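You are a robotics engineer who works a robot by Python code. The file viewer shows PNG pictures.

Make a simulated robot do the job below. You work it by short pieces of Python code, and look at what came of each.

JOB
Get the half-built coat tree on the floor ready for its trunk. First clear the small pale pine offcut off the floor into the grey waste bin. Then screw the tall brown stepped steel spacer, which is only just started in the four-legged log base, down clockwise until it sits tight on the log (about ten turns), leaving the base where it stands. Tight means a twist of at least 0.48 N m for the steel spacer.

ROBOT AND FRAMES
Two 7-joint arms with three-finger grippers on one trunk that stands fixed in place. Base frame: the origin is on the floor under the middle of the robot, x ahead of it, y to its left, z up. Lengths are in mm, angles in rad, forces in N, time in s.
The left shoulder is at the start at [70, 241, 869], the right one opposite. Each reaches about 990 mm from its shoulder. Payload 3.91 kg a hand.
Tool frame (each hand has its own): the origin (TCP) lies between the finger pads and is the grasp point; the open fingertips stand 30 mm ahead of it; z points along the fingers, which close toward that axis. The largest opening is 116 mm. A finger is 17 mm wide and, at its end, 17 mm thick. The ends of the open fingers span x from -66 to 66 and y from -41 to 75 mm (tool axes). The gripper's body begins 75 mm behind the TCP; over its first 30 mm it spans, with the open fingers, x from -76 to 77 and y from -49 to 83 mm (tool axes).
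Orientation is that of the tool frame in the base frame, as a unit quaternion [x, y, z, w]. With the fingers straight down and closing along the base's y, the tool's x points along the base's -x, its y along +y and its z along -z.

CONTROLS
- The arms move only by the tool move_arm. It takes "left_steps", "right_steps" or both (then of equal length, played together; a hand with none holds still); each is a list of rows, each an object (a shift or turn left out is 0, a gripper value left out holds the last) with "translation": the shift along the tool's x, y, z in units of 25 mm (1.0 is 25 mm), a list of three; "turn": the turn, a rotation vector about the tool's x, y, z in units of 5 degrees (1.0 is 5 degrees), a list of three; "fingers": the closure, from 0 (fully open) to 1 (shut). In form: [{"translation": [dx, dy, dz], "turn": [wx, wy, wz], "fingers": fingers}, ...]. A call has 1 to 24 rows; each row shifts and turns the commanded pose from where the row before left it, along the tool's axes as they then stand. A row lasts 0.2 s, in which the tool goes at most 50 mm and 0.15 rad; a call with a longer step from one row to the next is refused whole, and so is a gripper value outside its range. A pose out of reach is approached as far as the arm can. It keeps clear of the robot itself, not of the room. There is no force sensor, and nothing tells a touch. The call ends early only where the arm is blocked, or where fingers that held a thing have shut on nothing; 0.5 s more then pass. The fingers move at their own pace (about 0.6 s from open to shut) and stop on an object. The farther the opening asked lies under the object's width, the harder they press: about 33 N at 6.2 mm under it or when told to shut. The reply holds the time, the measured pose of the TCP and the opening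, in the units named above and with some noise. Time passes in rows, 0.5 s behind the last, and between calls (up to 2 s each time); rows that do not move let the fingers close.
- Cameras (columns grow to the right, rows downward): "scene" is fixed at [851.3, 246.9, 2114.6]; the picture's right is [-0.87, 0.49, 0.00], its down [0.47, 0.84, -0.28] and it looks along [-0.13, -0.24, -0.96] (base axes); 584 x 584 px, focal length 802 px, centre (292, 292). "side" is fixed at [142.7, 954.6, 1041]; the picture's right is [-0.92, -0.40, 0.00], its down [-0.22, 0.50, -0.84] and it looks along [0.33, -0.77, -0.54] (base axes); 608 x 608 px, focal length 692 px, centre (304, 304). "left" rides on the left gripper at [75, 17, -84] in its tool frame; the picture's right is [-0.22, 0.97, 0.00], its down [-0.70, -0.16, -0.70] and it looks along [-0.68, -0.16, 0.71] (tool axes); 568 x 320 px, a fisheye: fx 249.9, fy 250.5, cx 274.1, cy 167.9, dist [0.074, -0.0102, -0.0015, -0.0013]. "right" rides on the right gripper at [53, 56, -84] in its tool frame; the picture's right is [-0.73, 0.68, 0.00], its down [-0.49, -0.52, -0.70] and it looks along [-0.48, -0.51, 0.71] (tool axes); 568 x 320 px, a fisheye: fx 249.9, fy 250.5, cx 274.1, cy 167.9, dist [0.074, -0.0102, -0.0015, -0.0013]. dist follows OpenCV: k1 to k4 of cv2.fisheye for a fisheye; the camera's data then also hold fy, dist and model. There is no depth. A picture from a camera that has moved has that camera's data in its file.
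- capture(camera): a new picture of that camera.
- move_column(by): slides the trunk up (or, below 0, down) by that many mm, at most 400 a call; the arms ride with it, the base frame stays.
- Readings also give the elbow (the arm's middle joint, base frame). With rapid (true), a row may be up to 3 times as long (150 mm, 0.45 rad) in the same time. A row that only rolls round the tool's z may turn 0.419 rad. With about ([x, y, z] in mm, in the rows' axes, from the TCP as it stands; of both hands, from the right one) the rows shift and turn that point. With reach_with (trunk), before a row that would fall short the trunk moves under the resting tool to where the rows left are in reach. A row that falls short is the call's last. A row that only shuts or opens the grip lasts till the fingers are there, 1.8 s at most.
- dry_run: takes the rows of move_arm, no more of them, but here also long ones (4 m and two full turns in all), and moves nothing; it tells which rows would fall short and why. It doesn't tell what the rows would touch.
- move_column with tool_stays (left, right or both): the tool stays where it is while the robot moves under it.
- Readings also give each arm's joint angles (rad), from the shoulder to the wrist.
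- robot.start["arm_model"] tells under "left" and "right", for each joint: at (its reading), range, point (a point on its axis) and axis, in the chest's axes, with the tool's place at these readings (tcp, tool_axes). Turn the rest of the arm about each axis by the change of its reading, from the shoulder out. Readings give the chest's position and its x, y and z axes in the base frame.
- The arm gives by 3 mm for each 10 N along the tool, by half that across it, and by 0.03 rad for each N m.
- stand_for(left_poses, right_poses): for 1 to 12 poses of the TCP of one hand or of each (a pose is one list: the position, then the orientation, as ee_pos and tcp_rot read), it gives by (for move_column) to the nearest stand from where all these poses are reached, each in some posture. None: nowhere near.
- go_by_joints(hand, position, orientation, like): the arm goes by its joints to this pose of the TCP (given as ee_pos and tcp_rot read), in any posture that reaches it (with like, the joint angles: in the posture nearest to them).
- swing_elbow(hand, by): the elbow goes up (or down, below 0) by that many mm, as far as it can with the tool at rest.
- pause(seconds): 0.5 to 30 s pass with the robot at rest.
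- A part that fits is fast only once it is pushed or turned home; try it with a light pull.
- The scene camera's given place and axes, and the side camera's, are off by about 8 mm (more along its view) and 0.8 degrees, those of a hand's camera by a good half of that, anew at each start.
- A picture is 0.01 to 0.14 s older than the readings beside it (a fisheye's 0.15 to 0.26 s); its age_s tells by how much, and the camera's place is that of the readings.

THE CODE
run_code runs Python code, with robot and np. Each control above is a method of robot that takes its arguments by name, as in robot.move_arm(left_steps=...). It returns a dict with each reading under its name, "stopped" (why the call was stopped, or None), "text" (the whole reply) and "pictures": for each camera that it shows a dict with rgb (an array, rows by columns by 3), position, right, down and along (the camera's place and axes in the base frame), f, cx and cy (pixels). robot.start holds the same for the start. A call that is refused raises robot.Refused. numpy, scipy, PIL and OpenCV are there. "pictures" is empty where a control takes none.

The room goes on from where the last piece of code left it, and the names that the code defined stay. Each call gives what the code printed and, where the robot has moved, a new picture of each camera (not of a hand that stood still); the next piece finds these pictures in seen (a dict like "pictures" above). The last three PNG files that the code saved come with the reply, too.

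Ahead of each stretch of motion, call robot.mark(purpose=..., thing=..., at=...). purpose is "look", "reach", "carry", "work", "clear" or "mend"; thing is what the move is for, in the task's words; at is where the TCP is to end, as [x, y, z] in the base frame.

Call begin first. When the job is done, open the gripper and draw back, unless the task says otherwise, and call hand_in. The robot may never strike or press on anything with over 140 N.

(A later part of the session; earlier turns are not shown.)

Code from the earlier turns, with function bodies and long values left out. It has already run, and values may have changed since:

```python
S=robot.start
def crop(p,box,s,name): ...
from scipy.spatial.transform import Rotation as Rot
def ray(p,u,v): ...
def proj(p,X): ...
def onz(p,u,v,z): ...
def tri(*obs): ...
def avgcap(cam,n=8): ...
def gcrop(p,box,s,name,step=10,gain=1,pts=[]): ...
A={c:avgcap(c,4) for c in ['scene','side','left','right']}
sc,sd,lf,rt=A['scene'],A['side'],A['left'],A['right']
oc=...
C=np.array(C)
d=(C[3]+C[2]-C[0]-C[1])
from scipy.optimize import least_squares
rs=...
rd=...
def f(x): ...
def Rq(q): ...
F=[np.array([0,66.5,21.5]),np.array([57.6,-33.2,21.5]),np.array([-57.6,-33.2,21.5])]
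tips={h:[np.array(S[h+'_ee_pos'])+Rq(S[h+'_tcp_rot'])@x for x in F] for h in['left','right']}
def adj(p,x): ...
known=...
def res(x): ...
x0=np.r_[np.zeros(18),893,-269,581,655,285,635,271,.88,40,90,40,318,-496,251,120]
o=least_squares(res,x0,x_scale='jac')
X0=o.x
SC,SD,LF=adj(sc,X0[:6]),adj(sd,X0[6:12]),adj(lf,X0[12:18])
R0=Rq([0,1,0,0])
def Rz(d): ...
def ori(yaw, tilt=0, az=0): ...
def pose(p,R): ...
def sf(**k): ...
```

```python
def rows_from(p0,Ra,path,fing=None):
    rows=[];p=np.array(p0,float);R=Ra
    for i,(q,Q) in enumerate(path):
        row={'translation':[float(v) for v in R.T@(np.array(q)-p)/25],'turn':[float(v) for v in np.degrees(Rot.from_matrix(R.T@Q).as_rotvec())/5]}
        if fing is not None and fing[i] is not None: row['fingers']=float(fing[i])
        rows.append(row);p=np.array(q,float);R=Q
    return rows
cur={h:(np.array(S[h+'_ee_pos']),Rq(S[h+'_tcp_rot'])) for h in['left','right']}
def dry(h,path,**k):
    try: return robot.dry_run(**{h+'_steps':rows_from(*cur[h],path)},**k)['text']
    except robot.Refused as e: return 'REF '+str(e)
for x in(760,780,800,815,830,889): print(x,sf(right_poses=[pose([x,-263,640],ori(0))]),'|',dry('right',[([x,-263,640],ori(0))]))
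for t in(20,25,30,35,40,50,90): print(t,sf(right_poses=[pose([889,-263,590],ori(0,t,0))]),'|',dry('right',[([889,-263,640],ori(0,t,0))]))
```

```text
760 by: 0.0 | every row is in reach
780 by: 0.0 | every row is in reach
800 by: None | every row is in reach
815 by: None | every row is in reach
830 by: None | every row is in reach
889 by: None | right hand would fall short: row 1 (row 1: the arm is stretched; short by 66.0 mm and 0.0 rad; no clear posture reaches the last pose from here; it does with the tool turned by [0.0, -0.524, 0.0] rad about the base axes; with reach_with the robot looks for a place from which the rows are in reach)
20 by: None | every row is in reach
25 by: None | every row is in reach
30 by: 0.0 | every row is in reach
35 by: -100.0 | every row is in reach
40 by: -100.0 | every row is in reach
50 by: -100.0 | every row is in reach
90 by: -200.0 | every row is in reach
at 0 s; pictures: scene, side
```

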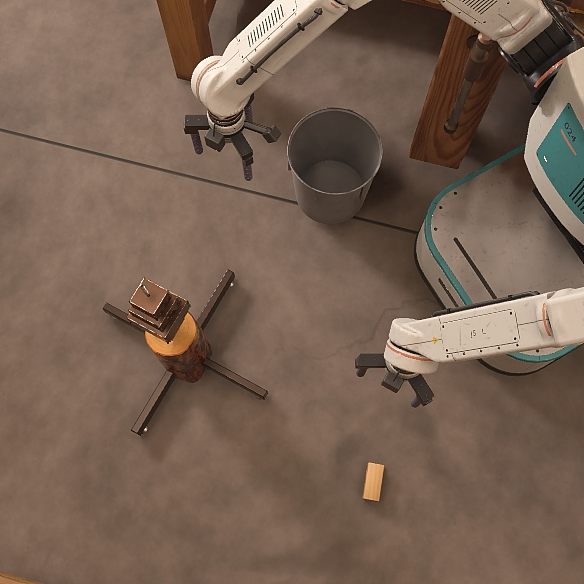

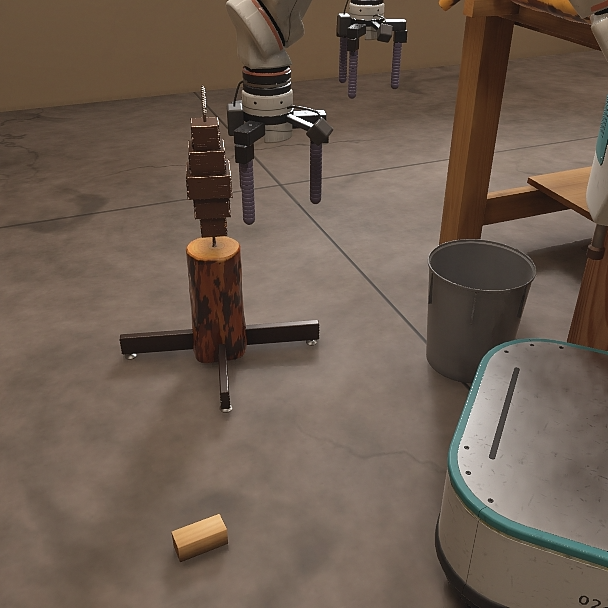

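```python
# base top: slot ends seen in both fixed cameras
print('slot',tri((SC,455.5,238),(SD,516.5,368)))
zb=tri((SC,455.5,238),(SD,516.5,368))[0][2]
print([onz(SD,*q,zb) for q in[(450,450),(465,405),(481,357),(500,343),(530,338),(570,341),(456,490),(490,527)]])
print([onz(SC,*q,zb) for q in[(424,228),(430,205),(445,187),(480,167),(432,258),(450,290)]])
for dz in(200,250,300,350,400):
    print(dz,'offcut',dry('left',[([628,279,38+dz],ori(-10))]))
    for az in(-90,-110):
        for t in(20,25,30,35,40,45):
            s=dry('left',[([560,50,380+dz],ori(-30)),([450,-200,400+dz],ori(-50,t/2,az)),([316,-470,270+dz],ori(-70,t,az))])
            if s.startswith('every'): print('  ',az,t,s);break
        else: print('  ',az,s)
```

```text
slot (array([ 180.83 , -121.451,  260.31 ]), [0.8, 0.8])
[array([243.985, 132.974, 260.31 ]), array([245.477,  17.748, 260.31 ]), array([ 247.365, -128.155,  260.31 ]), array([ 222.821, -187.153,  260.31 ]), array([ 172.507, -227.043,  260.31 ]), array([ 100.502, -247.656,  260.31 ]), array([216.813, 210.262, 260.31 ]), array([158.388, 257.787, 260.31 ])]
[array([ 232.571, -182.286,  260.31 ]), array([ 187.101, -225.766,  260.31 ]), array([ 128.81 , -247.421,  260.31 ]), array([  23.407, -248.734,  260.31 ]), array([ 257.559, -107.355,  260.31 ]), array([263.993, -17.761, 260.31 ])]
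200 offcut every row is in reach
   -90 left hand would fall short: row 3 (row 3: the arm would meet the robot's body; short by 4.0 mm and 0.0 rad; the last pose is in reach with the trunk moved by -100.0 mm; with reach_with the robot looks for a place from which the rows are in reach)
   -110 left hand would fall short: row 3 (row 3: the arm would meet the robot's body; short by 20.0 mm and 0.035 rad; the last pose is in reach with the trunk moved by -100.0 mm; with reach_with the robot looks for a place from which the rows are in reach)
250 offcut every row is in reach
   -90 45 every row is in reach
   -110 45 every row is in reach
300 offcut every row is in reach
   -90 40 every row is in reach
   -110 45 every row is in reach
350 offcut every row is in reach
   -90 40 every row is in reach
   -110 40 every row is in reach
400 offcut every row is in reach
   -90 40 every row is in reach
   -110 40 every row is in reach
at 0 s; pictures: scene, side
```

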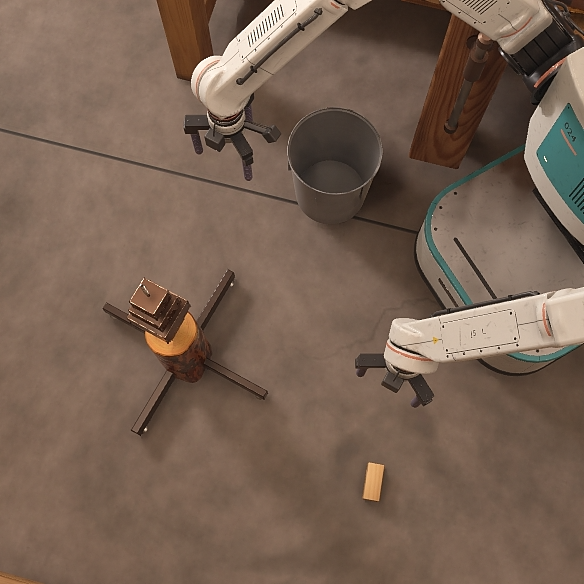

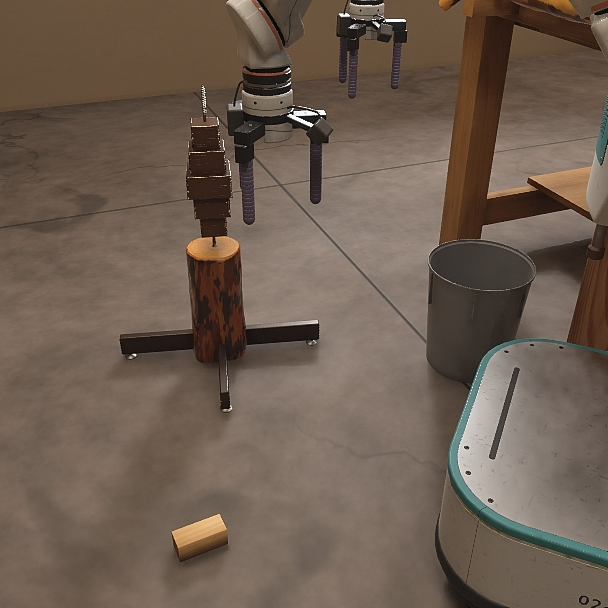

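```python
print('vise board foot',onz(SC,410,157,0),onz(SC,458,168,0),onz(SC,410,157,100))
print('handle',tri((SC,450,130),(SD,595,256)))
print('bench leg',onz(SC,178,78,0),onz(SD,441,243,0))
gcrop(sc,(330,0,584,260),4,'a.png',step=20,gain=1.4)
gcrop(sd,(420,0,608,360),3,'b.png',step=20,gain=1.4)
# heights of carrier and rail of the left hand's finger 0
pL,RL=cur['left']
for z in(-60,-65,-70,-75,-80,-85,-90,-95,-100,-105,-110,-120): print(z,proj(SD,pL+RL@[0,66.5+12,z]),proj(SD,pL+RL@[8,19,z]))
gcrop(sd,(220,90,340,180),9,'c.png',step=5,gain=1.8)
```

```text
vise board foot [  63.22  -445.234    0.   ] [ -37.04  -347.363    0.   ] [ 100.592 -412.478  100.   ]
handle (array([  95.074, -323.623,  408.268]), [2.7, 2.7])
bench leg [  519.899 -1004.982     0.   ] [  521.045 -1045.457     0.   ]
-60 [241.878 164.911] [267.357 151.001]
-65 [241.705 161.245] [267.265 147.465]
-70 [241.531 157.558] [267.172 143.909]
-75 [241.355 153.848] [267.079 140.332]
-80 [241.179 150.116] [266.985 136.734]
-85 [241.002 146.361] [266.891 133.116]
-90 [240.823 142.583] [266.796 129.477]
-95 [240.644 138.782] [266.7   125.816]
-100 [240.463 134.958] [266.604 122.134]
-105 [240.281 131.111] [266.508 118.431]
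-110 [240.098 127.239] [266.411 114.705]
-120 [239.729 119.424] [266.215 107.188]
at 0 s; pictures: a.png, b.png, c.png
```

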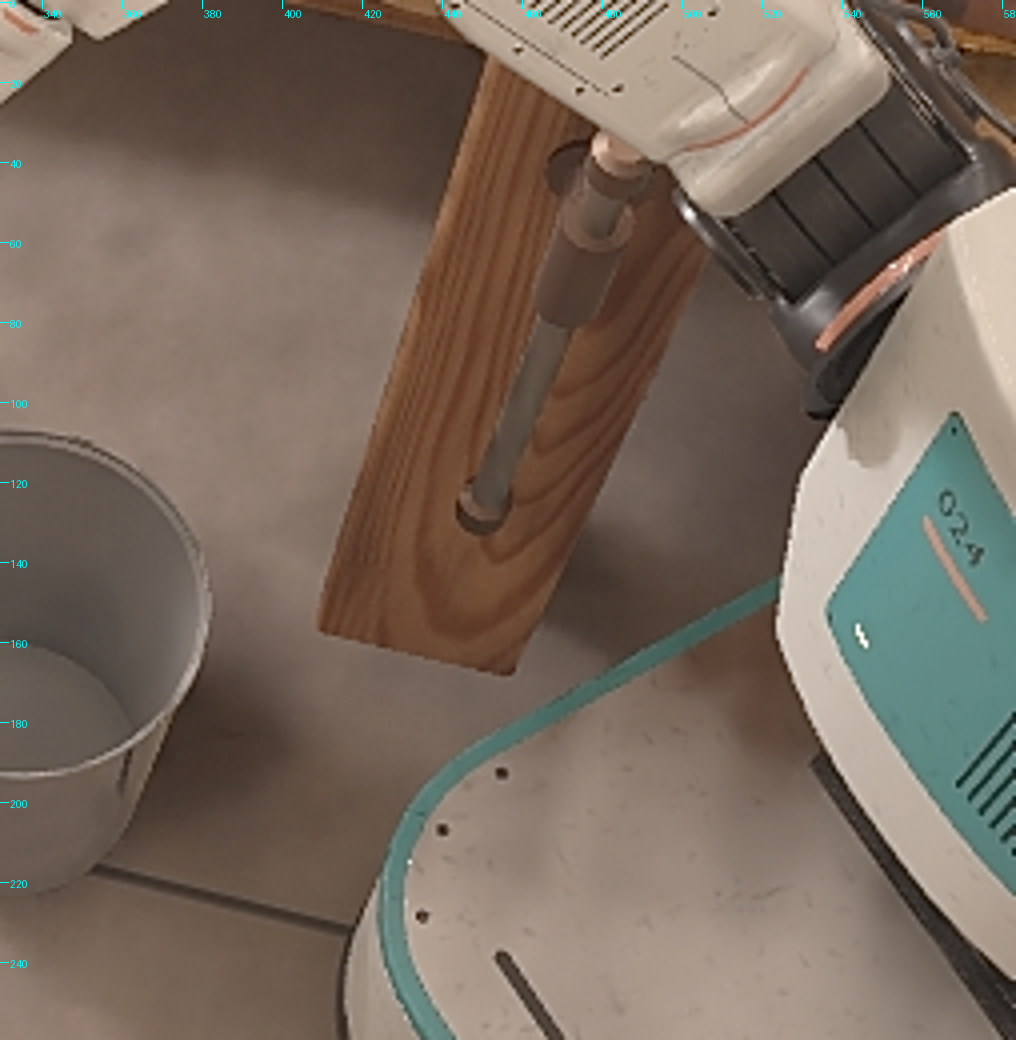

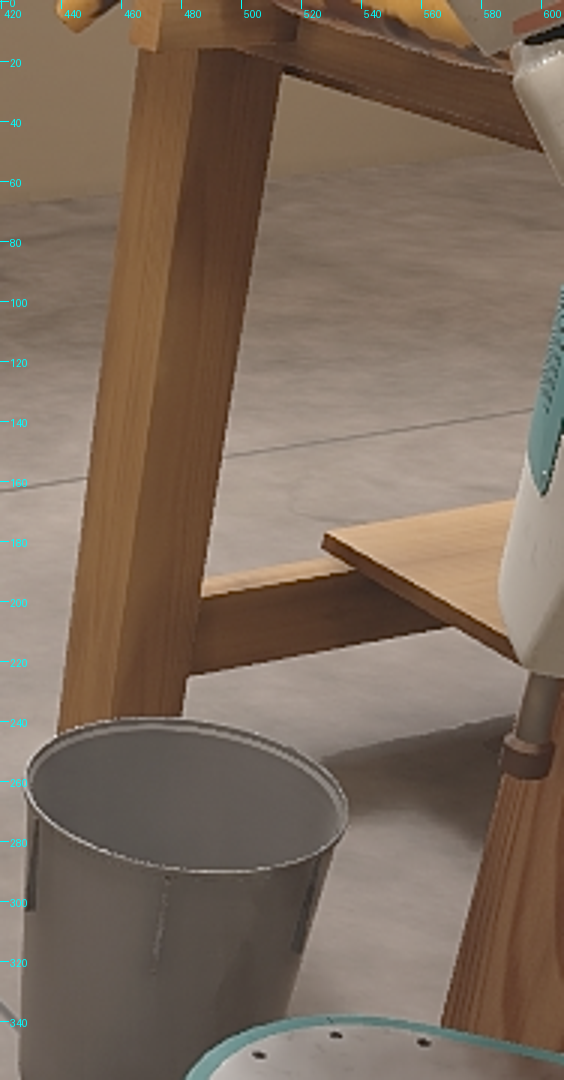

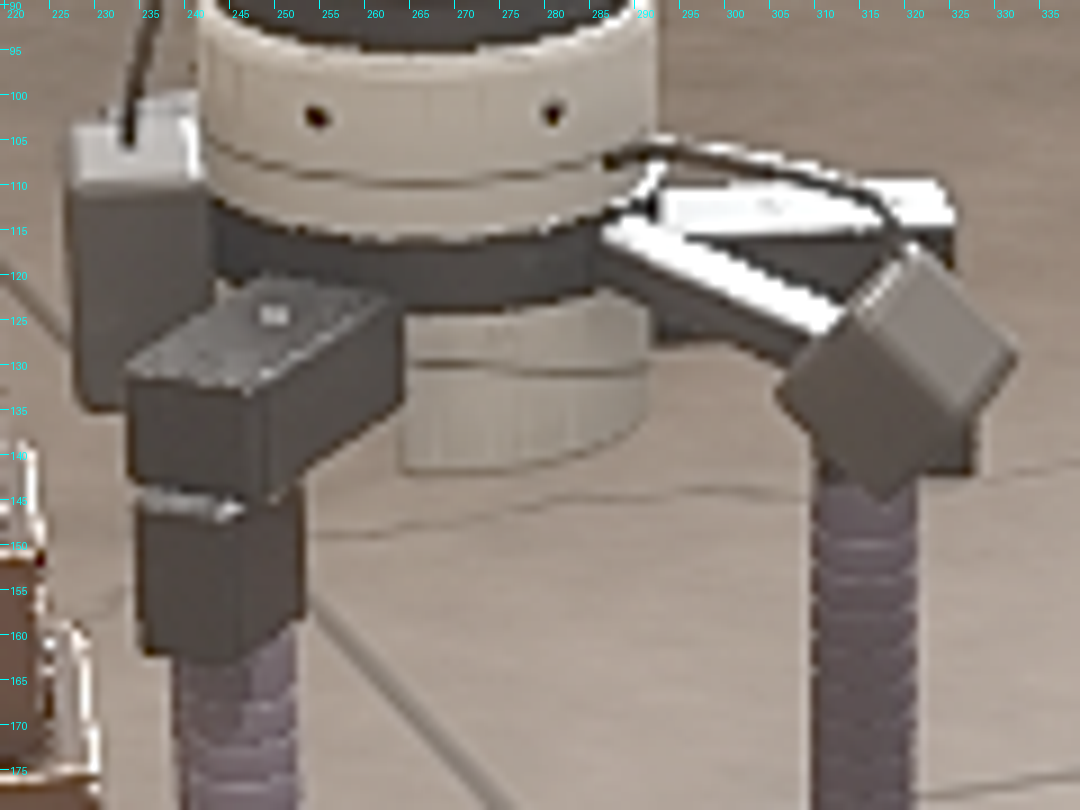

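```python
hb,e=tri((SC,450,126),(SD,595.5,251.5));print('knob',hb,e)
for z in range(400,860,40): print(z,proj(SC,[hb[0],hb[1],z]),proj(SD,[hb[0],hb[1],z]))
def plane(p,a,b):
    o,d1=ray(p,*a);o,d2=ray(p,*b);n=np.cross(d1,d2);n/=np.linalg.norm(n);return n,n@o
n,c=plane(SD,(567,340),(587.5,255))
for q in[(409.5,157),(430,85),(451,14)]:
    o,d=ray(SC,*q);print('edge',o+d*(c-n@o)/(n@d))
print('shoulder',proj(SC,[70,-242,869]),proj(SC,[70,-166,869]),proj(SC,[130.6,-277.6,956]),proj(SC,[297,-364.5,1134.5]))
for q in[(498,49),(520,75),(535,103),(549,0),(575,35),(551,20),(508,53)]: print(q,onz(SC,*q,869),onz(SC,*q,830),onz(SC,*q,910))
gcrop(sc,(434,0,584,130),7,'a.png',step=10,gain=1.5,pts=[proj(SC,x) for x in([70,-242,869],[70,-166,869],[130.6,-277.6,956])])
gcrop(lf,(0,0,140,140),7,'b.png',step=10,gain=1.4)
gcrop(rt,(0,0,200,320),3,'c.png',step=20,gain=1.4)
```

```text
knob [  94.577 -329.144  415.848] [1.1, 1.1]
400 [449.021 128.791] [593.042 258.999]
440 [452.271 120.701] [597.927 240.254]
480 [455.66  112.266] [602.978 220.871]
520 [459.196 103.464] [608.204 200.819]
560 [462.889  94.271] [613.613 180.062]
600 [466.75  84.66] [619.216 158.561]
640 [470.79   74.602] [625.024 136.277]
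680 [475.023  64.064] [631.046 113.166]
720 [479.463  53.012] [637.297  89.18 ]
760 [484.125  41.408] [643.789  64.27 ]
800 [489.026  29.208] [650.536  38.38 ]
840 [494.185  16.366] [657.553  11.452]
edge [ 100.408 -414.365   96.338]
edge [ 104.387 -418.887  473.51 ]
edge [ 107.282 -420.051  743.216]
shoulder [537.356  37.522] [562.328  70.555] [510.395   7.244] [413.291 -63.171]
(498, 49) [ 143.084 -257.887  869.   ] [ 120.833 -273.712  830.   ] [ 166.476 -241.251  910.   ]
(520, 75) [ 138.83  -195.954  869.   ] [ 116.445 -209.838  830.   ] [ 162.362 -181.359  910.   ]
(535, 103) [ 147.292 -138.133  869.   ] [ 125.173 -150.204  830.   ] [ 170.546 -125.443  910.   ]
(549, 0) [   8.053 -294.748  869.   ] [ -18.43  -311.728  830.   ] [  35.895 -276.897  910.   ]
(575, 35) [   9.587 -212.819  869.   ] [ -16.848 -227.231  830.   ] [  37.378 -197.668  910.   ]
(551, 20) [  28.701 -259.147  869.   ] [   2.865 -275.011  830.   ] [  55.862 -242.469  910.   ]
(508, 53) [ 132.379 -242.442  869.   ] [ 109.792 -257.782  830.   ] [ 156.124 -226.315  910.   ]
at 0 s; pictures: a.png, b.png, c.png
```

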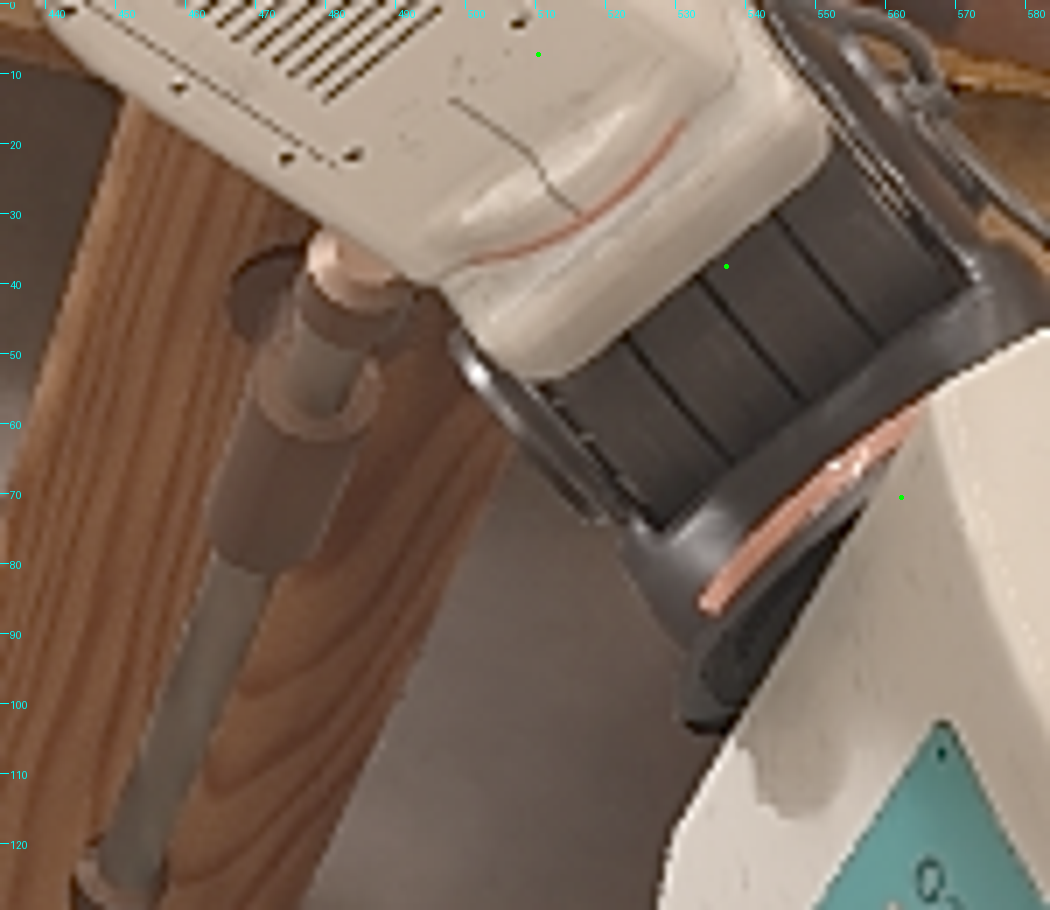

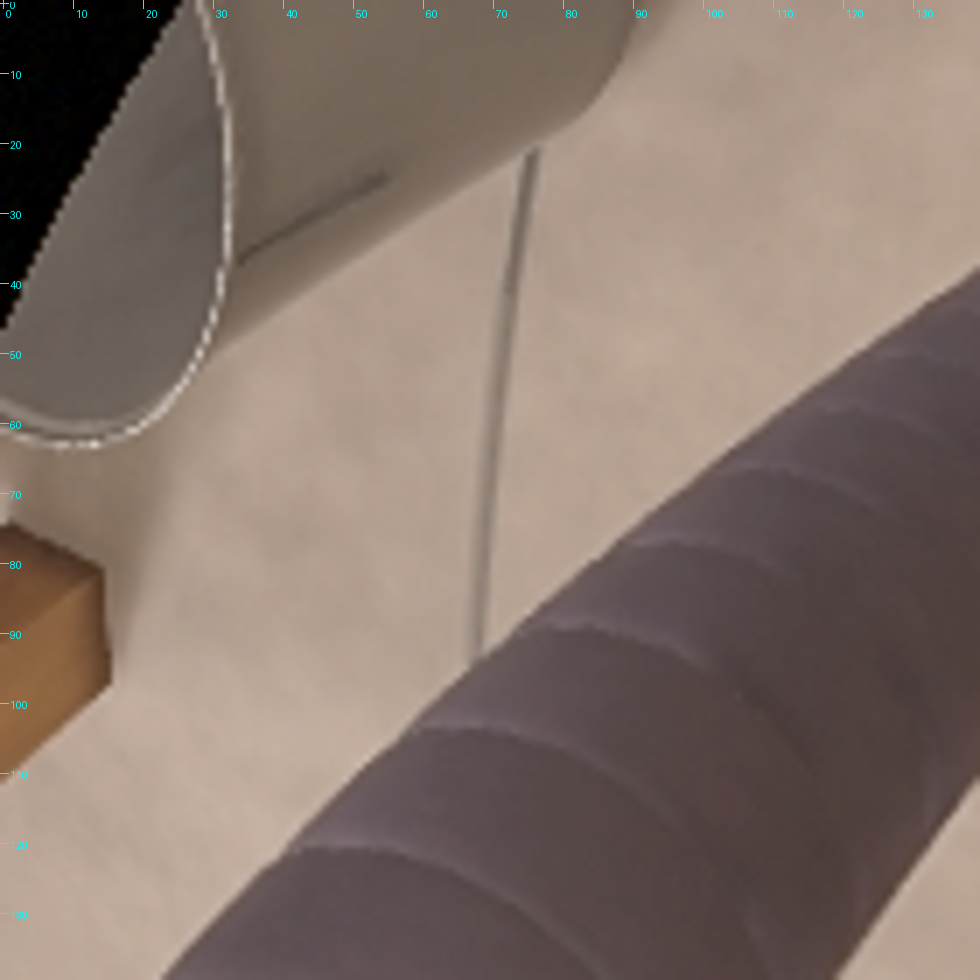

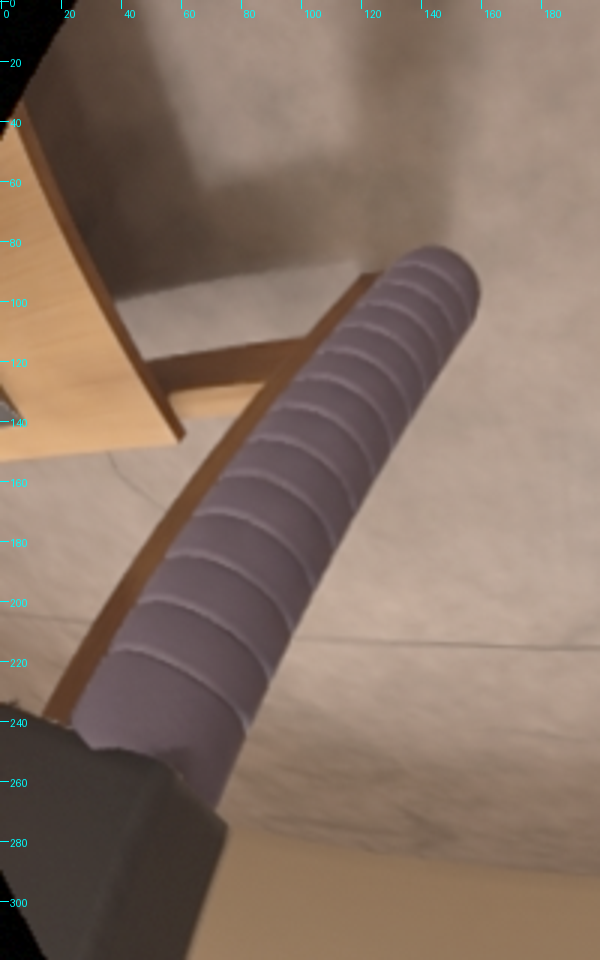

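```python
import time
t0=time.time()
dz=70
for az in(-90,-105,-120,-135):
    for t in(45,55,65,75,85):
        best=None
        for z in(450,400,360,330,300,270,240):
            s=dry('left',[([560,50,450+dz],ori(-30)),([480,-200,450+dz],ori(-50,t/2,az)),([316,-450,z+dz],ori(-70,t,az))])
            if s.startswith('every'): best=z
            else: break
        print(az,t,best,s[34:110])
print(time.time()-t0)
```

```text
-90 45 330 (row 3: the arm would meet the robot's body; short by 12.0 mm and 0.017 rad;
-90 55 300 (row 3: the arm would meet the robot's body; short by 9.0 mm and 0.017 rad; 
-90 65 300 (row 3: the arm would meet the robot's body; short by 5.0 mm and 0.0 rad; th
-90 75 300 (row 3: the arm would meet the robot's body; short by 11.0 mm and 0.017 rad;
-90 85 330 (row 3: the arm would meet the robot's body; short by 7.0 mm and 0.017 rad; 
-105 45 360 (row 3: the arm would meet the robot's body; short by 7.0 mm and 0.017 rad; 
-105 55 330 (row 3: the arm would meet the robot's body; short by 20.0 mm and 0.035 rad;
-105 65 300 (row 3: the arm would meet the robot's body; short by 15.0 mm and 0.035 rad;
-105 75 330 (row 3: the arm would meet the robot's body; short by 7.0 mm and 0.017 rad; 
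-105 85 360 (row 3: the arm would meet the robot's body; short by 10.0 mm and 0.017 rad;
-120 45 450 (row 3: the arm would meet the robot's body; short by 12.0 mm and 0.017 rad;
-120 55 400 (row 3: the arm would meet the robot's body; short by 11.0 mm and 0.017 rad;
-120 65 360 (row 3: the arm would meet the robot's body; short by 14.0 mm and 0.035 rad;
-120 75 400 (row 3: the arm would meet the robot's body; short by 8.0 mm and 0.017 rad; 
-120 85 400 (row 3: the arm would meet the robot's body; short by 23.0 mm and 0.07 rad; 
-135 45 None (row 3: the arm would meet the robot's body; short by 30.0 mm and 0.052 rad;
-135 55 None (row 3: the arm would meet the robot's body; short by 20.0 mm and 0.035 rad;
-135 65 None (row 3: the arm would meet the robot's body; short by 17.0 mm and 0.035 rad;
-135 75 None (row 3: the arm would meet the robot's body; short by 21.0 mm and 0.052 rad;
-135 85 None (row 3: the arm would meet the robot's body; short by 32.0 mm and 0.087 rad;
39.9629909992218
at 0 s; pictures: scene, side
```

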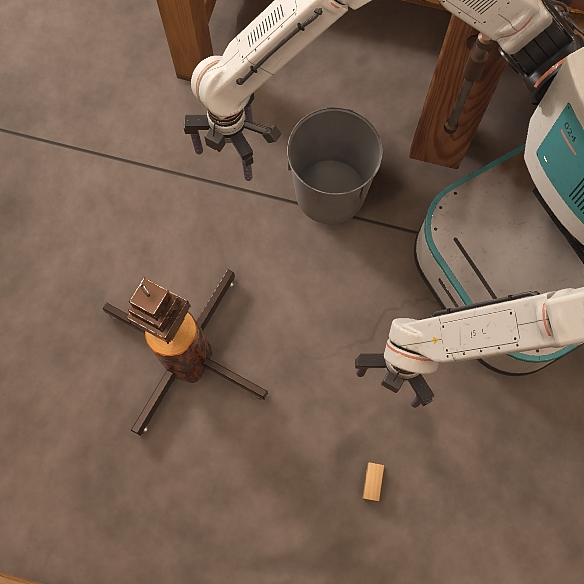

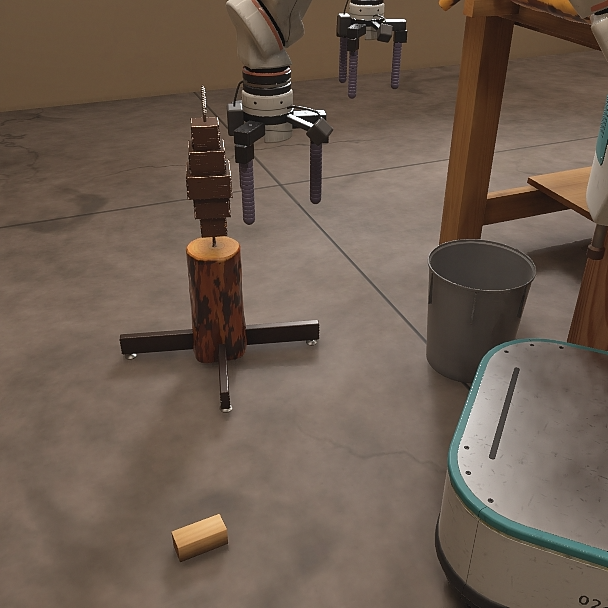

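```python
from scipy.interpolate import PchipInterpolator,CubicSpline
from scipy.spatial.transform import RotationSpline
cmd={h:(cur[h][0].copy(),cur[h][1].copy()) for h in cur}
def spline(h,wps,n=None,vmax=42,wmax=.13):
    P=[cmd[h][0]]+[np.array(w[0],float) for w in wps];Q=[cmd[h][1]]+[w[1] for w in wps]
    seg=[max(np.linalg.norm(P[i+1]-P[i])/vmax,Rot.from_matrix(Q[i].T@Q[i+1]).magnitude()/wmax,1e-3) for i in range(len(wps))]
    s=np.r_[0,np.cumsum(seg)];cp=CubicSpline(s,np.array(P),bc_type='natural');cr=RotationSpline(s,Rot.from_matrix(np.array(Q)))
    if n is None: n=int(np.ceil(s[-1]*1.05))+2
    w=np.ones(n)
    if n>=4: w[[0,-1]]=.35;w[[1,-2]]=.75
    u=np.cumsum(w)/w.sum()*s[-1]
    return [(cp(x),cr(min(x,s[-1])).as_matrix()) for x in u]
last=None
def upd(r,show=True):
    global last;last=r
    for h in('left','right'):
        if h+'_ee_pos' in r: cur[h]=(np.array(r[h+'_ee_pos']),Rq(r[h+'_tcp_rot']))
    if show: print(r['text'])
    if r['stopped']: print('STOPPED',r['stopped'])
def err(h): return cur[h][0]-cmd[h][0],Rot.from_matrix(cur[h][1]@cmd[h][1].T).as_rotvec()
def play(paths,fing={},show=True,check=True):
    k={h+'_steps':rows_from(*cmd[h],paths[h],fing.get(h)) for h in paths}
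    if check:
        s=robot.dry_run(**k)['text']
        if not s.startswith('every'): print('DRY',s);return None
    r=robot.move_arm(**k);upd(r,show)
    for h in paths:
        cmd[h]=(np.array(paths[h][-1][0],float),paths[h][-1][1])
        print(h,'err',*err(h),'open',r[h+'_opening'])
    return r
AX=X0[18:20].copy();ZT=X0[20]
OC=X0[23:25].copy();OA=np.degrees(X0[25])
nrm=np.array([np.cos(np.radians(OA-90)),np.sin(np.radians(OA-90))])
G=OC-9.5*nrm
pl=spline('left',[([G[0],G[1],235],ori(OA-60))])
pr=spline('right',[([700,-290,700],ori(30,14,0))],n=len(pl))
print(len(pl),G)
robot.mark(purpose='reach',thing='pine offcut',at=[float(G[0]),float(G[1]),38.])
r=play({'left':pl,'right':pr})
```

```text
14 [627.781 278.991]
time: 4.0
left_ee_pos: [629.2, 277.8, 237.2]
left_tcp_rot: [0.089, 0.996, -0.001, 0.0]
left_opening: 116.1
left_joint angles: [1.461, 0.229, 0.281, 1.056, -0.449, -0.545, 0.237]
left_elbow: [426.5, 317.4, 796.8]
right_ee_pos: [700.0, -287.8, 701.7]
right_tcp_rot: [-0.257, 0.959, -0.033, 0.119]
right_opening: 115.9
right_joint angles: [2.492, 0.213, 0.086, 1.602, -0.131, -0.768, -0.176]
right_elbow: [315.0, -316.8, 1138.5]
left joints allow a turn about the tool's z of: [3.665, -3.491]
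right joints allow a turn about the tool's z of: [3.316, -3.491]
trunk travel left (down, up): [-406.0, 434.0]
chest position: [4.9, -0.9, 869.8]
chest axes: [[1.0, 0.0, -0.0047], [0.0, 1.0, 0.0], [0.0047, 0.0, 1.0]]
left err [ 1.419 -1.191  2.2  ] [-0.002  0.     0.001] open 116.1
right err [0.  2.2 1.7] [-0.002 -0.003 -0.   ] open 115.9
at 4 s; pictures: scene, right, left, side
```

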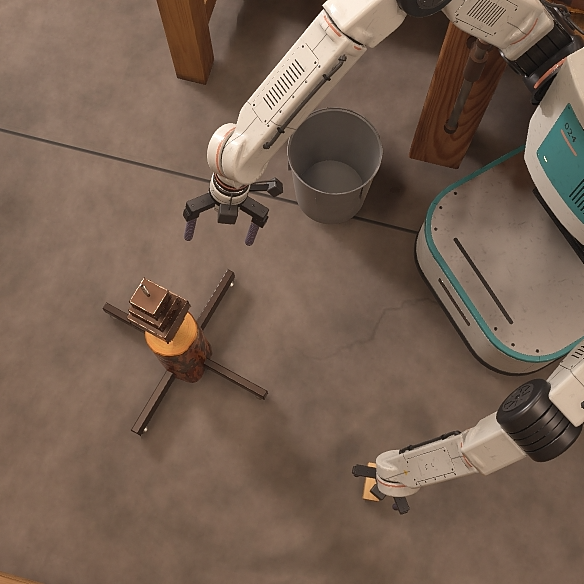

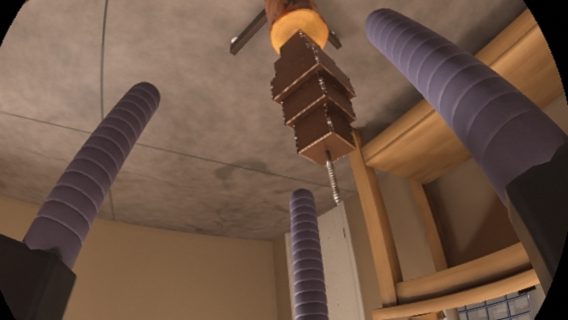

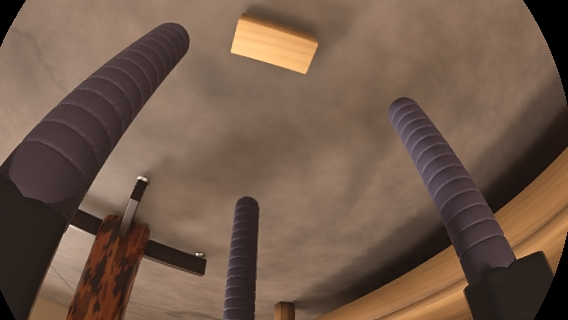

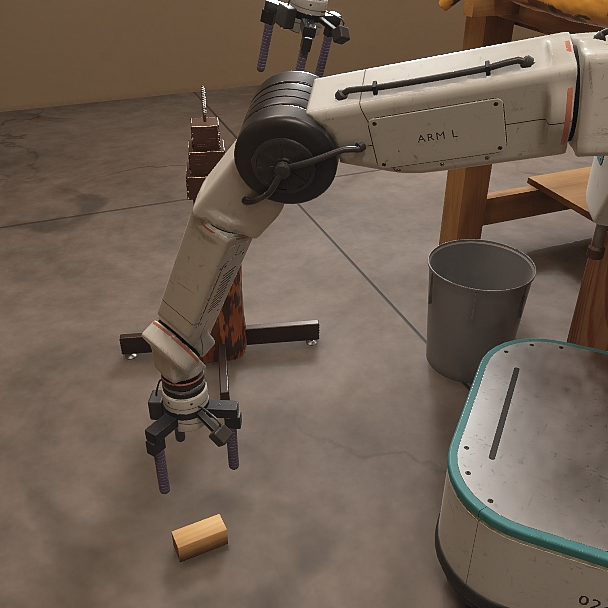

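```python
B={c:avgcap(c,3) for c in ['scene','side','left','right']}
poseB={h:cur[h] for h in cur}
e1=np.array([np.cos(X0[25]),np.sin(X0[25]),0]);e2=np.array([-e1[1],e1[0],0])
cs=[np.r_[OC,39]+a*45*e1+b*20*e2 for a,b in[(-1,-1),(-1,1),(1,1),(1,-1)]]
gcrop(B['left'],(220,0,330,90),8,'a.png',pts=[proj(B['left'],c) for c in cs])
gcrop(B['scene'],(434,0,584,130),7,'b.png',step=10,gain=1.5,pts=[proj(SC,x) for x in([70,-242,869],[70,-166,869],[95,-329,783])])
sh=np.array([71,241,870]);d=np.array([np.sin(1.461)*np.cos(.229),np.sin(.229),-np.cos(1.461)*np.cos(.229)])
gcrop(B['side'],(480,0,608,190),5,'c.png',step=10,gain=1.2,pts=[proj(SD,sh+d*110+[0,a,b]) for a in(-45,0,45) for b in(-45,0,45)])
```

```text
at 4 s; pictures: a.png, b.png, c.png
```

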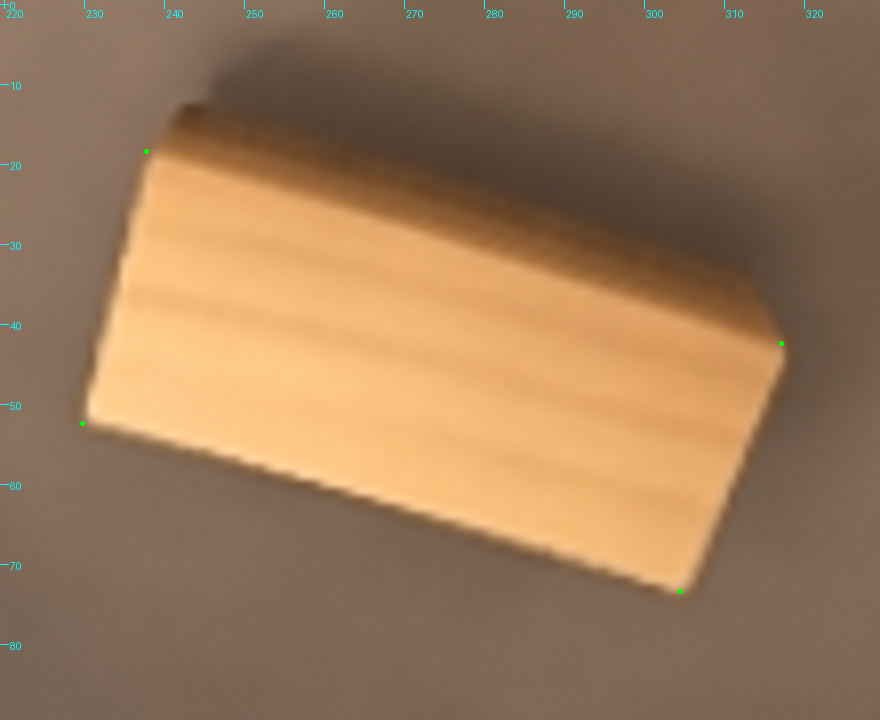

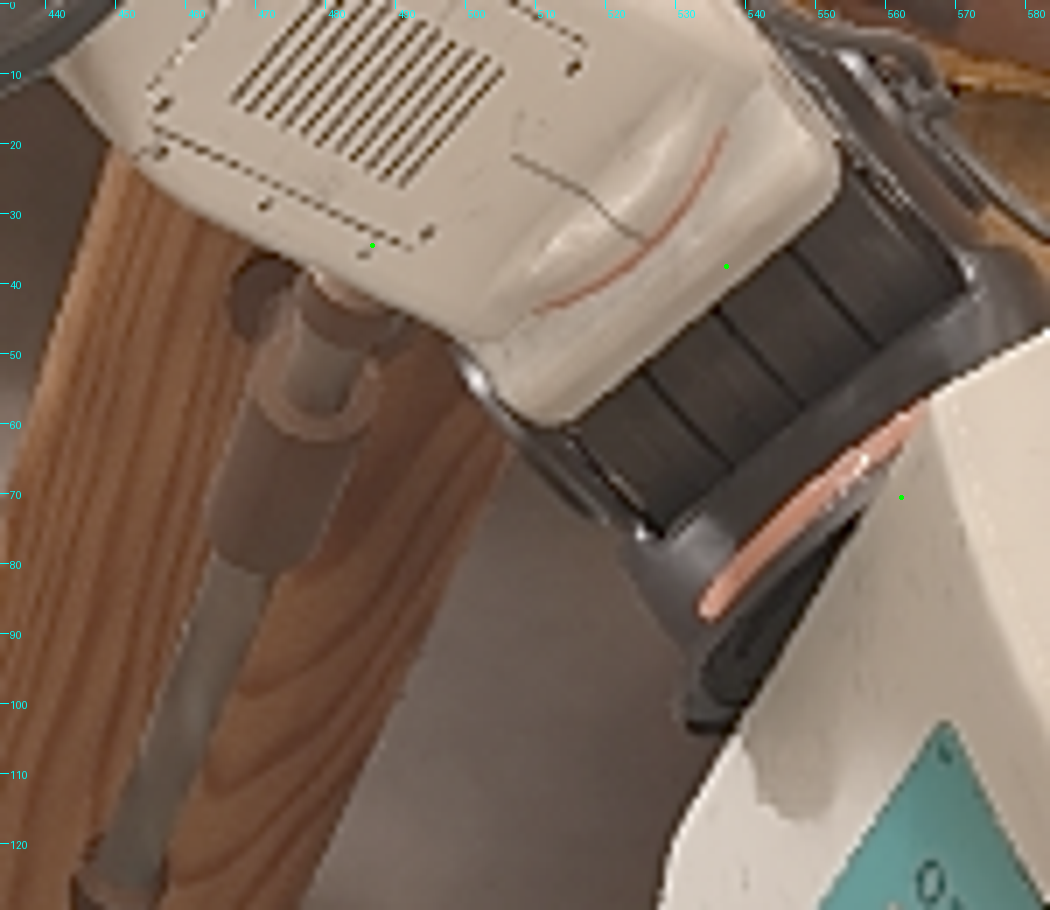

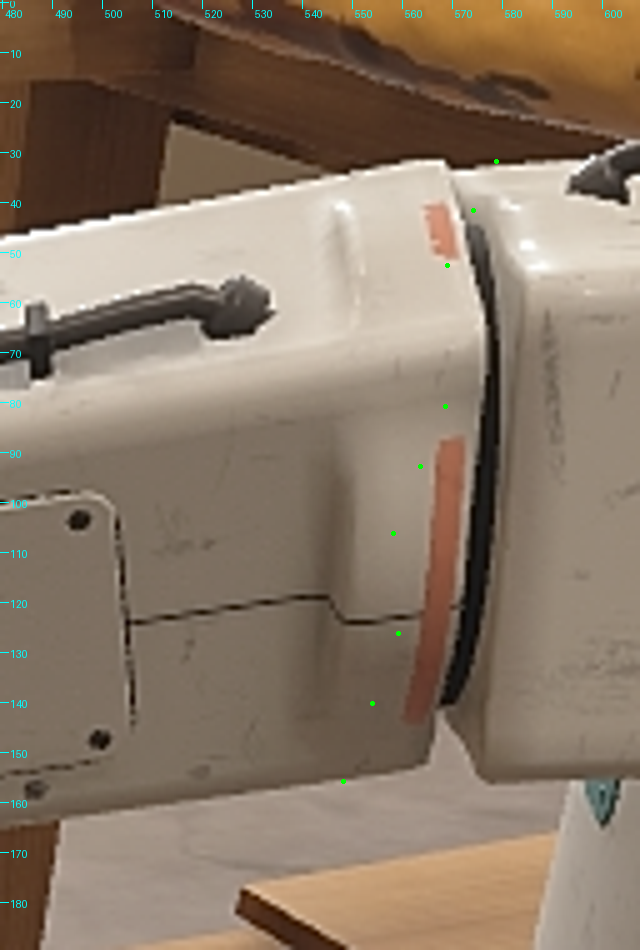

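```python
Rg=ori(OA-60,10,OA);Pg=np.r_[G,22.5]-21.5*Rg[:,2]
robot.mark(purpose='reach',thing='pine offcut',at=[float(v) for v in Pg])
r=robot.move_column(by=-95);upd(r)
for h in cmd:
    cmd[h]=(cmd[h][0]+[0,0,-95],cmd[h][1]);print(h,err(h))
if not r['stopped']:
    cmd['left']=(cur['left'][0].copy(),cmd['left'][1])
    pl=spline('left',[(Pg,Rg)],n=5)
    r=play({'left':pl},{'left':[.12]*5})
```

```text
time: 5.8
left_ee_pos: [627.6, 279.0, 141.2]
left_tcp_rot: [0.089, 0.996, -0.001, 0.001]
left_opening: 116.1
left_joint angles: [1.461, 0.243, 0.302, 1.061, -0.489, -0.553, 0.264]
left_elbow: [425.5, 321.8, 701.4]
right_ee_pos: [699.3, -287.7, 608.7]
right_tcp_rot: [-0.257, 0.959, -0.033, 0.119]
right_opening: 115.9
right_joint angles: [2.496, 0.218, 0.091, 1.604, -0.141, -0.773, -0.168]
right_elbow: [315.3, -319.9, 1042.4]
trunk travel left (down, up): [-311.0, 529.0]
chest position: [3.7, -0.4, 773.3]
chest axes: [[1.0, 0.0, -0.0046], [0.0, 1.0, 0.0], [0.0046, 0.0, 1.0]]
left (array([-0.181,  0.009,  1.2  ]), array([-0.002, -0.002,  0.001]))
right (array([-0.7,  2.3,  3.7]), array([-0.002, -0.003, -0.   ]))
time: 7.2
left_ee_pos: [626.4, 275.1, 42.2]
left_tcp_rot: [0.092, 0.992, 0.07, 0.049]
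left_opening: 102.3
left_joint angles: [1.178, 0.066, 0.147, 0.73, -0.522, -0.445, 0.389]
left_elbow: [399.1, 258.6, 601.1]
right_ee_pos: [700.4, -290.2, 607.6]
right_tcp_rot: [-0.257, 0.959, -0.033, 0.119]
right_opening: 115.9
right_joint angles: [2.492, 0.218, 0.091, 1.6, -0.141, -0.773, -0.168]
right_elbow: [313.6, -318.2, 1040.2]
left joints allow a turn about the tool's z of: [3.665, -3.142]
trunk travel left (down, up): [-311.0, 529.0]
chest position: [3.7, -0.5, 773.3]
chest axes: [[1.0, 0.0, -0.0046], [0.0, 1.0, 0.0002], [0.0046, -0.0002, 1.0]]
left err [ 1.031 -1.041 -1.473] [-0.002  0.003 -0.006] open 102.3
at 7 s; pictures: scene, right, left, side
```

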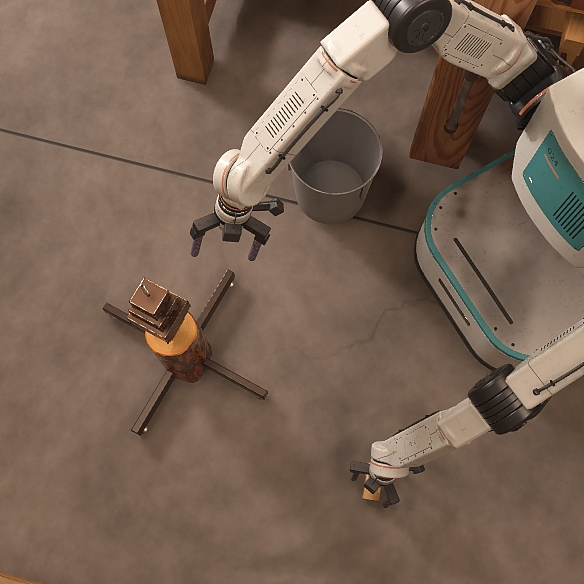

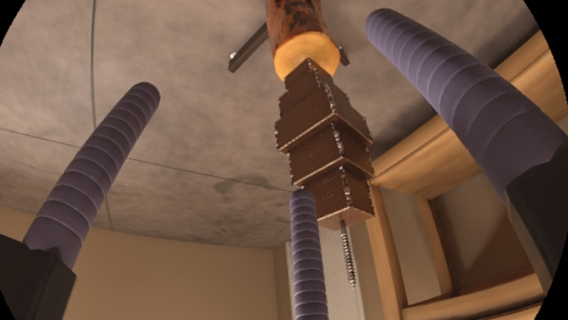

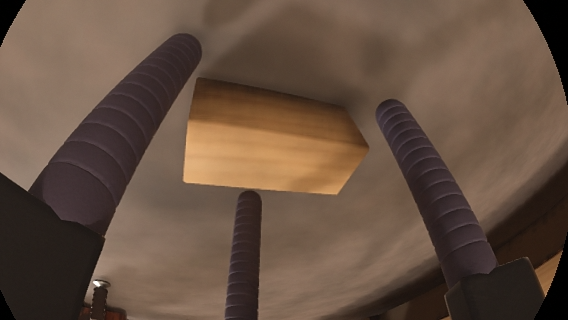

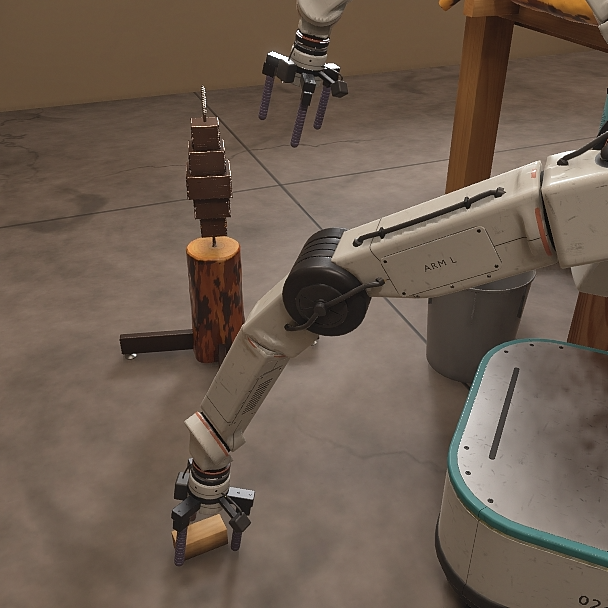

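```python
Cc={c:avgcap(c,4) for c in ['scene','side','right']};poseC={h:cur[h] for h in cur}
r=robot.move_arm(left_steps=[{'fingers':0.6}]);upd(r)
def carry(yb,zb,t):
    return spline('left',[([622,262,130],ori(OA-60,8,OA)),([540,20,340],ori(5,12,-60)),([400,-270,400],ori(22,38,-88)),([325,-420,365],ori(30,t,-90)),([316,yb,zb],ori(30,t,-90))],vmax=46,n=24)
for yb,zb,t in[(-455,310,50),(-465,295,50),(-455,310,55),(-465,295,55),(-470,285,55)]:
    pl=carry(yb,zb,t);print(yb,zb,t,robot.dry_run(left_steps=rows_from(*cmd['left'],pl))['text'][:160])
print(max(np.linalg.norm(x['translation'])*25 for x in rows_from(*cmd['left'],pl)))
print(np.array([p for p,_ in pl]).round())
```

```text
time: 8.2
left_ee_pos: [626.3, 274.7, 42.3]
left_tcp_rot: [0.093, 0.992, 0.07, 0.048]
left_opening: 57.1
left_joint angles: [1.178, 0.065, 0.147, 0.728, -0.522, -0.449, 0.389]
left_elbow: [399.5, 260.8, 604.8]
right_ee_pos: [700.4, -290.2, 607.5]
right_tcp_rot: [-0.257, 0.959, -0.033, 0.119]
right_opening: 115.9
right_joint angles: [2.491, 0.218, 0.091, 1.6, -0.141, -0.773, -0.168]
right_elbow: [313.6, -318.2, 1040.2]
left joints allow a turn about the tool's z of: [3.665, -3.142]
trunk travel left (down, up): [-311.0, 529.0]
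chest position: [3.6, -0.6, 773.3]
chest axes: [[1.0, 0.0, -0.0046], [0.0, 1.0, 0.0003], [0.0046, -0.0003, 1.0]]
-455 310 50 every row is in reach
-465 295 50 left hand would fall short: row 24 (row 24: the arm would meet the robot's body; short by 17.0 mm and 0.0 rad; the last pose is in reach with the trunk moved by
-455 310 55 every row is in reach
-465 295 55 left hand would fall short: row 24 (row 24: the arm would meet the robot's body; short by 9.0 mm and 0.0 rad; the last pose is in reach with the trunk moved by 
-470 285 55 left hand would fall short: row 23, 24 (row 23: the arm would meet the robot's body; short by 4.0 mm and 0.0 rad; the last pose is in reach with the trunk moved
49.43493932921861
[[ 625.  275.   60.]
 [ 624.  270.   94.]
 [ 621.  260.  138.]
 [ 616.  241.  177.]
 [ 608.  214.  213.]
 [ 598.  182.  245.]
 [ 586.  146.  273.]
 [ 572.  106.  298.]
 [ 557.   65.  320.]
 [ 541.   23.  339.]
 [ 525.  -18.  354.]
 [ 507.  -57.  368.]
 [ 489.  -97.  378.]
 [ 470. -136.  386.]
 [ 450. -176.  393.]
 [ 429. -217.  397.]
 [ 406. -259.  400.]
 [ 382. -302.  401.]
 [ 359. -345.  398.]
 [ 339. -385.  387.]
 [ 325. -419.  366.]
 [ 318. -446.  331.]
 [ 317. -463.  300.]
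 [ 316. -470.  285.]]
at 8 s; pictures: scene, left, side
```

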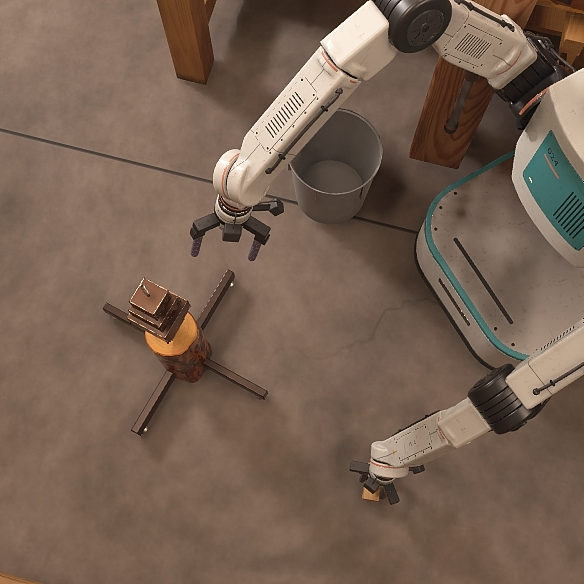

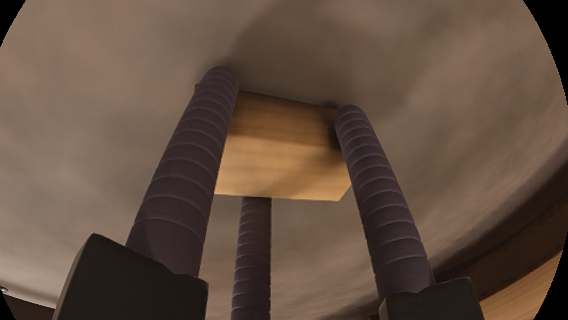

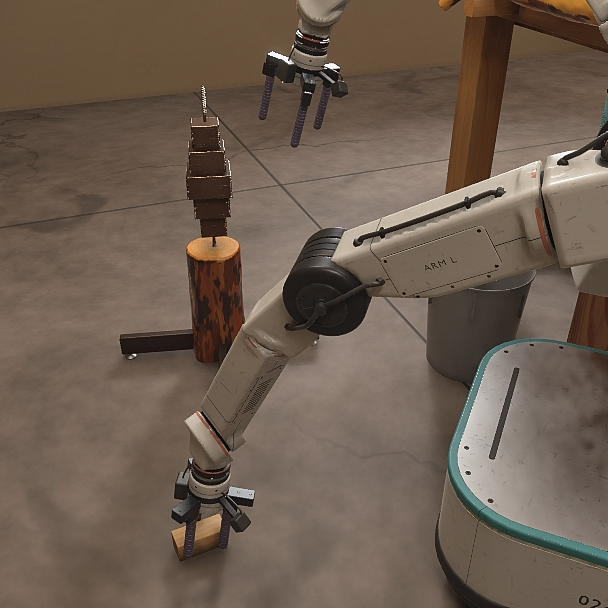

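```python
pl=carry(-447,316,53)
robot.mark(purpose='carry',thing='pine offcut',at=[316.,-447.,316.])
r=play({'left':pl})
```

```text
time: 12.5
left_ee_pos: [586.8, 145.0, 271.8]
left_tcp_rot: [0.03, 0.998, -0.016, 0.044]
left_opening: 46.7
left_joint angles: [1.501, 0.567, 0.974, 1.616, -1.492, -1.019, 1.37]
left_elbow: [392.7, 415.5, 735.4]
right_ee_pos: [700.6, -289.8, 607.5]
right_tcp_rot: [-0.258, 0.958, -0.033, 0.118]
right_opening: 115.9
right_joint angles: [2.491, 0.218, 0.091, 1.6, -0.14, -0.775, -0.168]
right_elbow: [313.6, -318.2, 1040.2]
left joints allow a turn about the tool's z of: [4.363, -1.571]
trunk travel left (down, up): [-310.0, 530.0]
chest position: [3.6, -0.3, 773.0]
chest axes: [[1.0, 0.0002, -0.0046], [-0.0002, 1.0, -0.0001], [0.0046, 0.0001, 1.0]]
stopped in row 8 (left hand): the held thing left the tool; the commanded pose is now the measured one
STOPPED stopped in row 8 (left hand): the held thing left the tool; the commanded pose is now the measured one
left err [270.8 592.  -44.2] [ 0.889 -0.357 -0.497] open 46.7
at 13 s; pictures: scene, left, side
```

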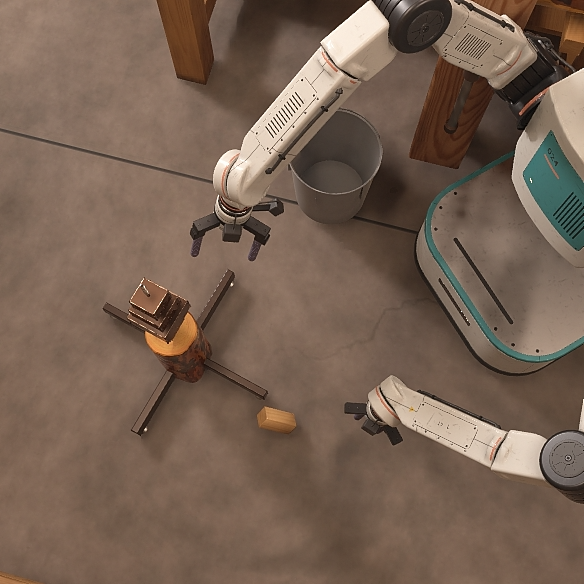

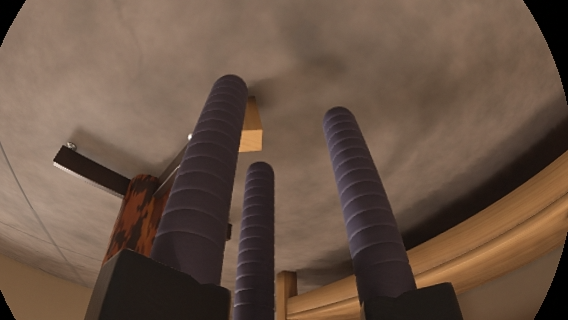

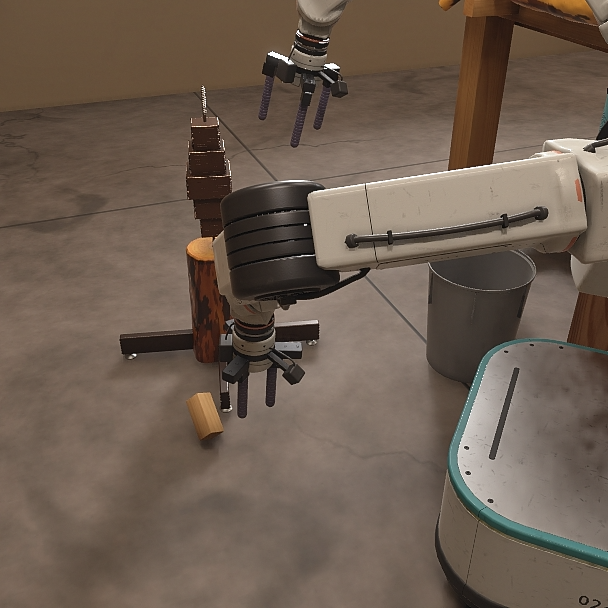

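```python
cmd['left']=(cur['left'][0].copy(),cur['left'][1].copy())
D={c:avgcap(c,3) for c in ['scene','side','left','right']}
gcrop(D['side'],(160,370,260,470),9,'a.png',gain=1.2)
gcrop(D['scene'],(230,370,330,470),9,'b.png',gain=1.2)
gcrop(D['left'],(150,60,350,220),5,'c.png',gain=1.2)
```

```text
at 13 s; pictures: a.png, b.png, c.png
```

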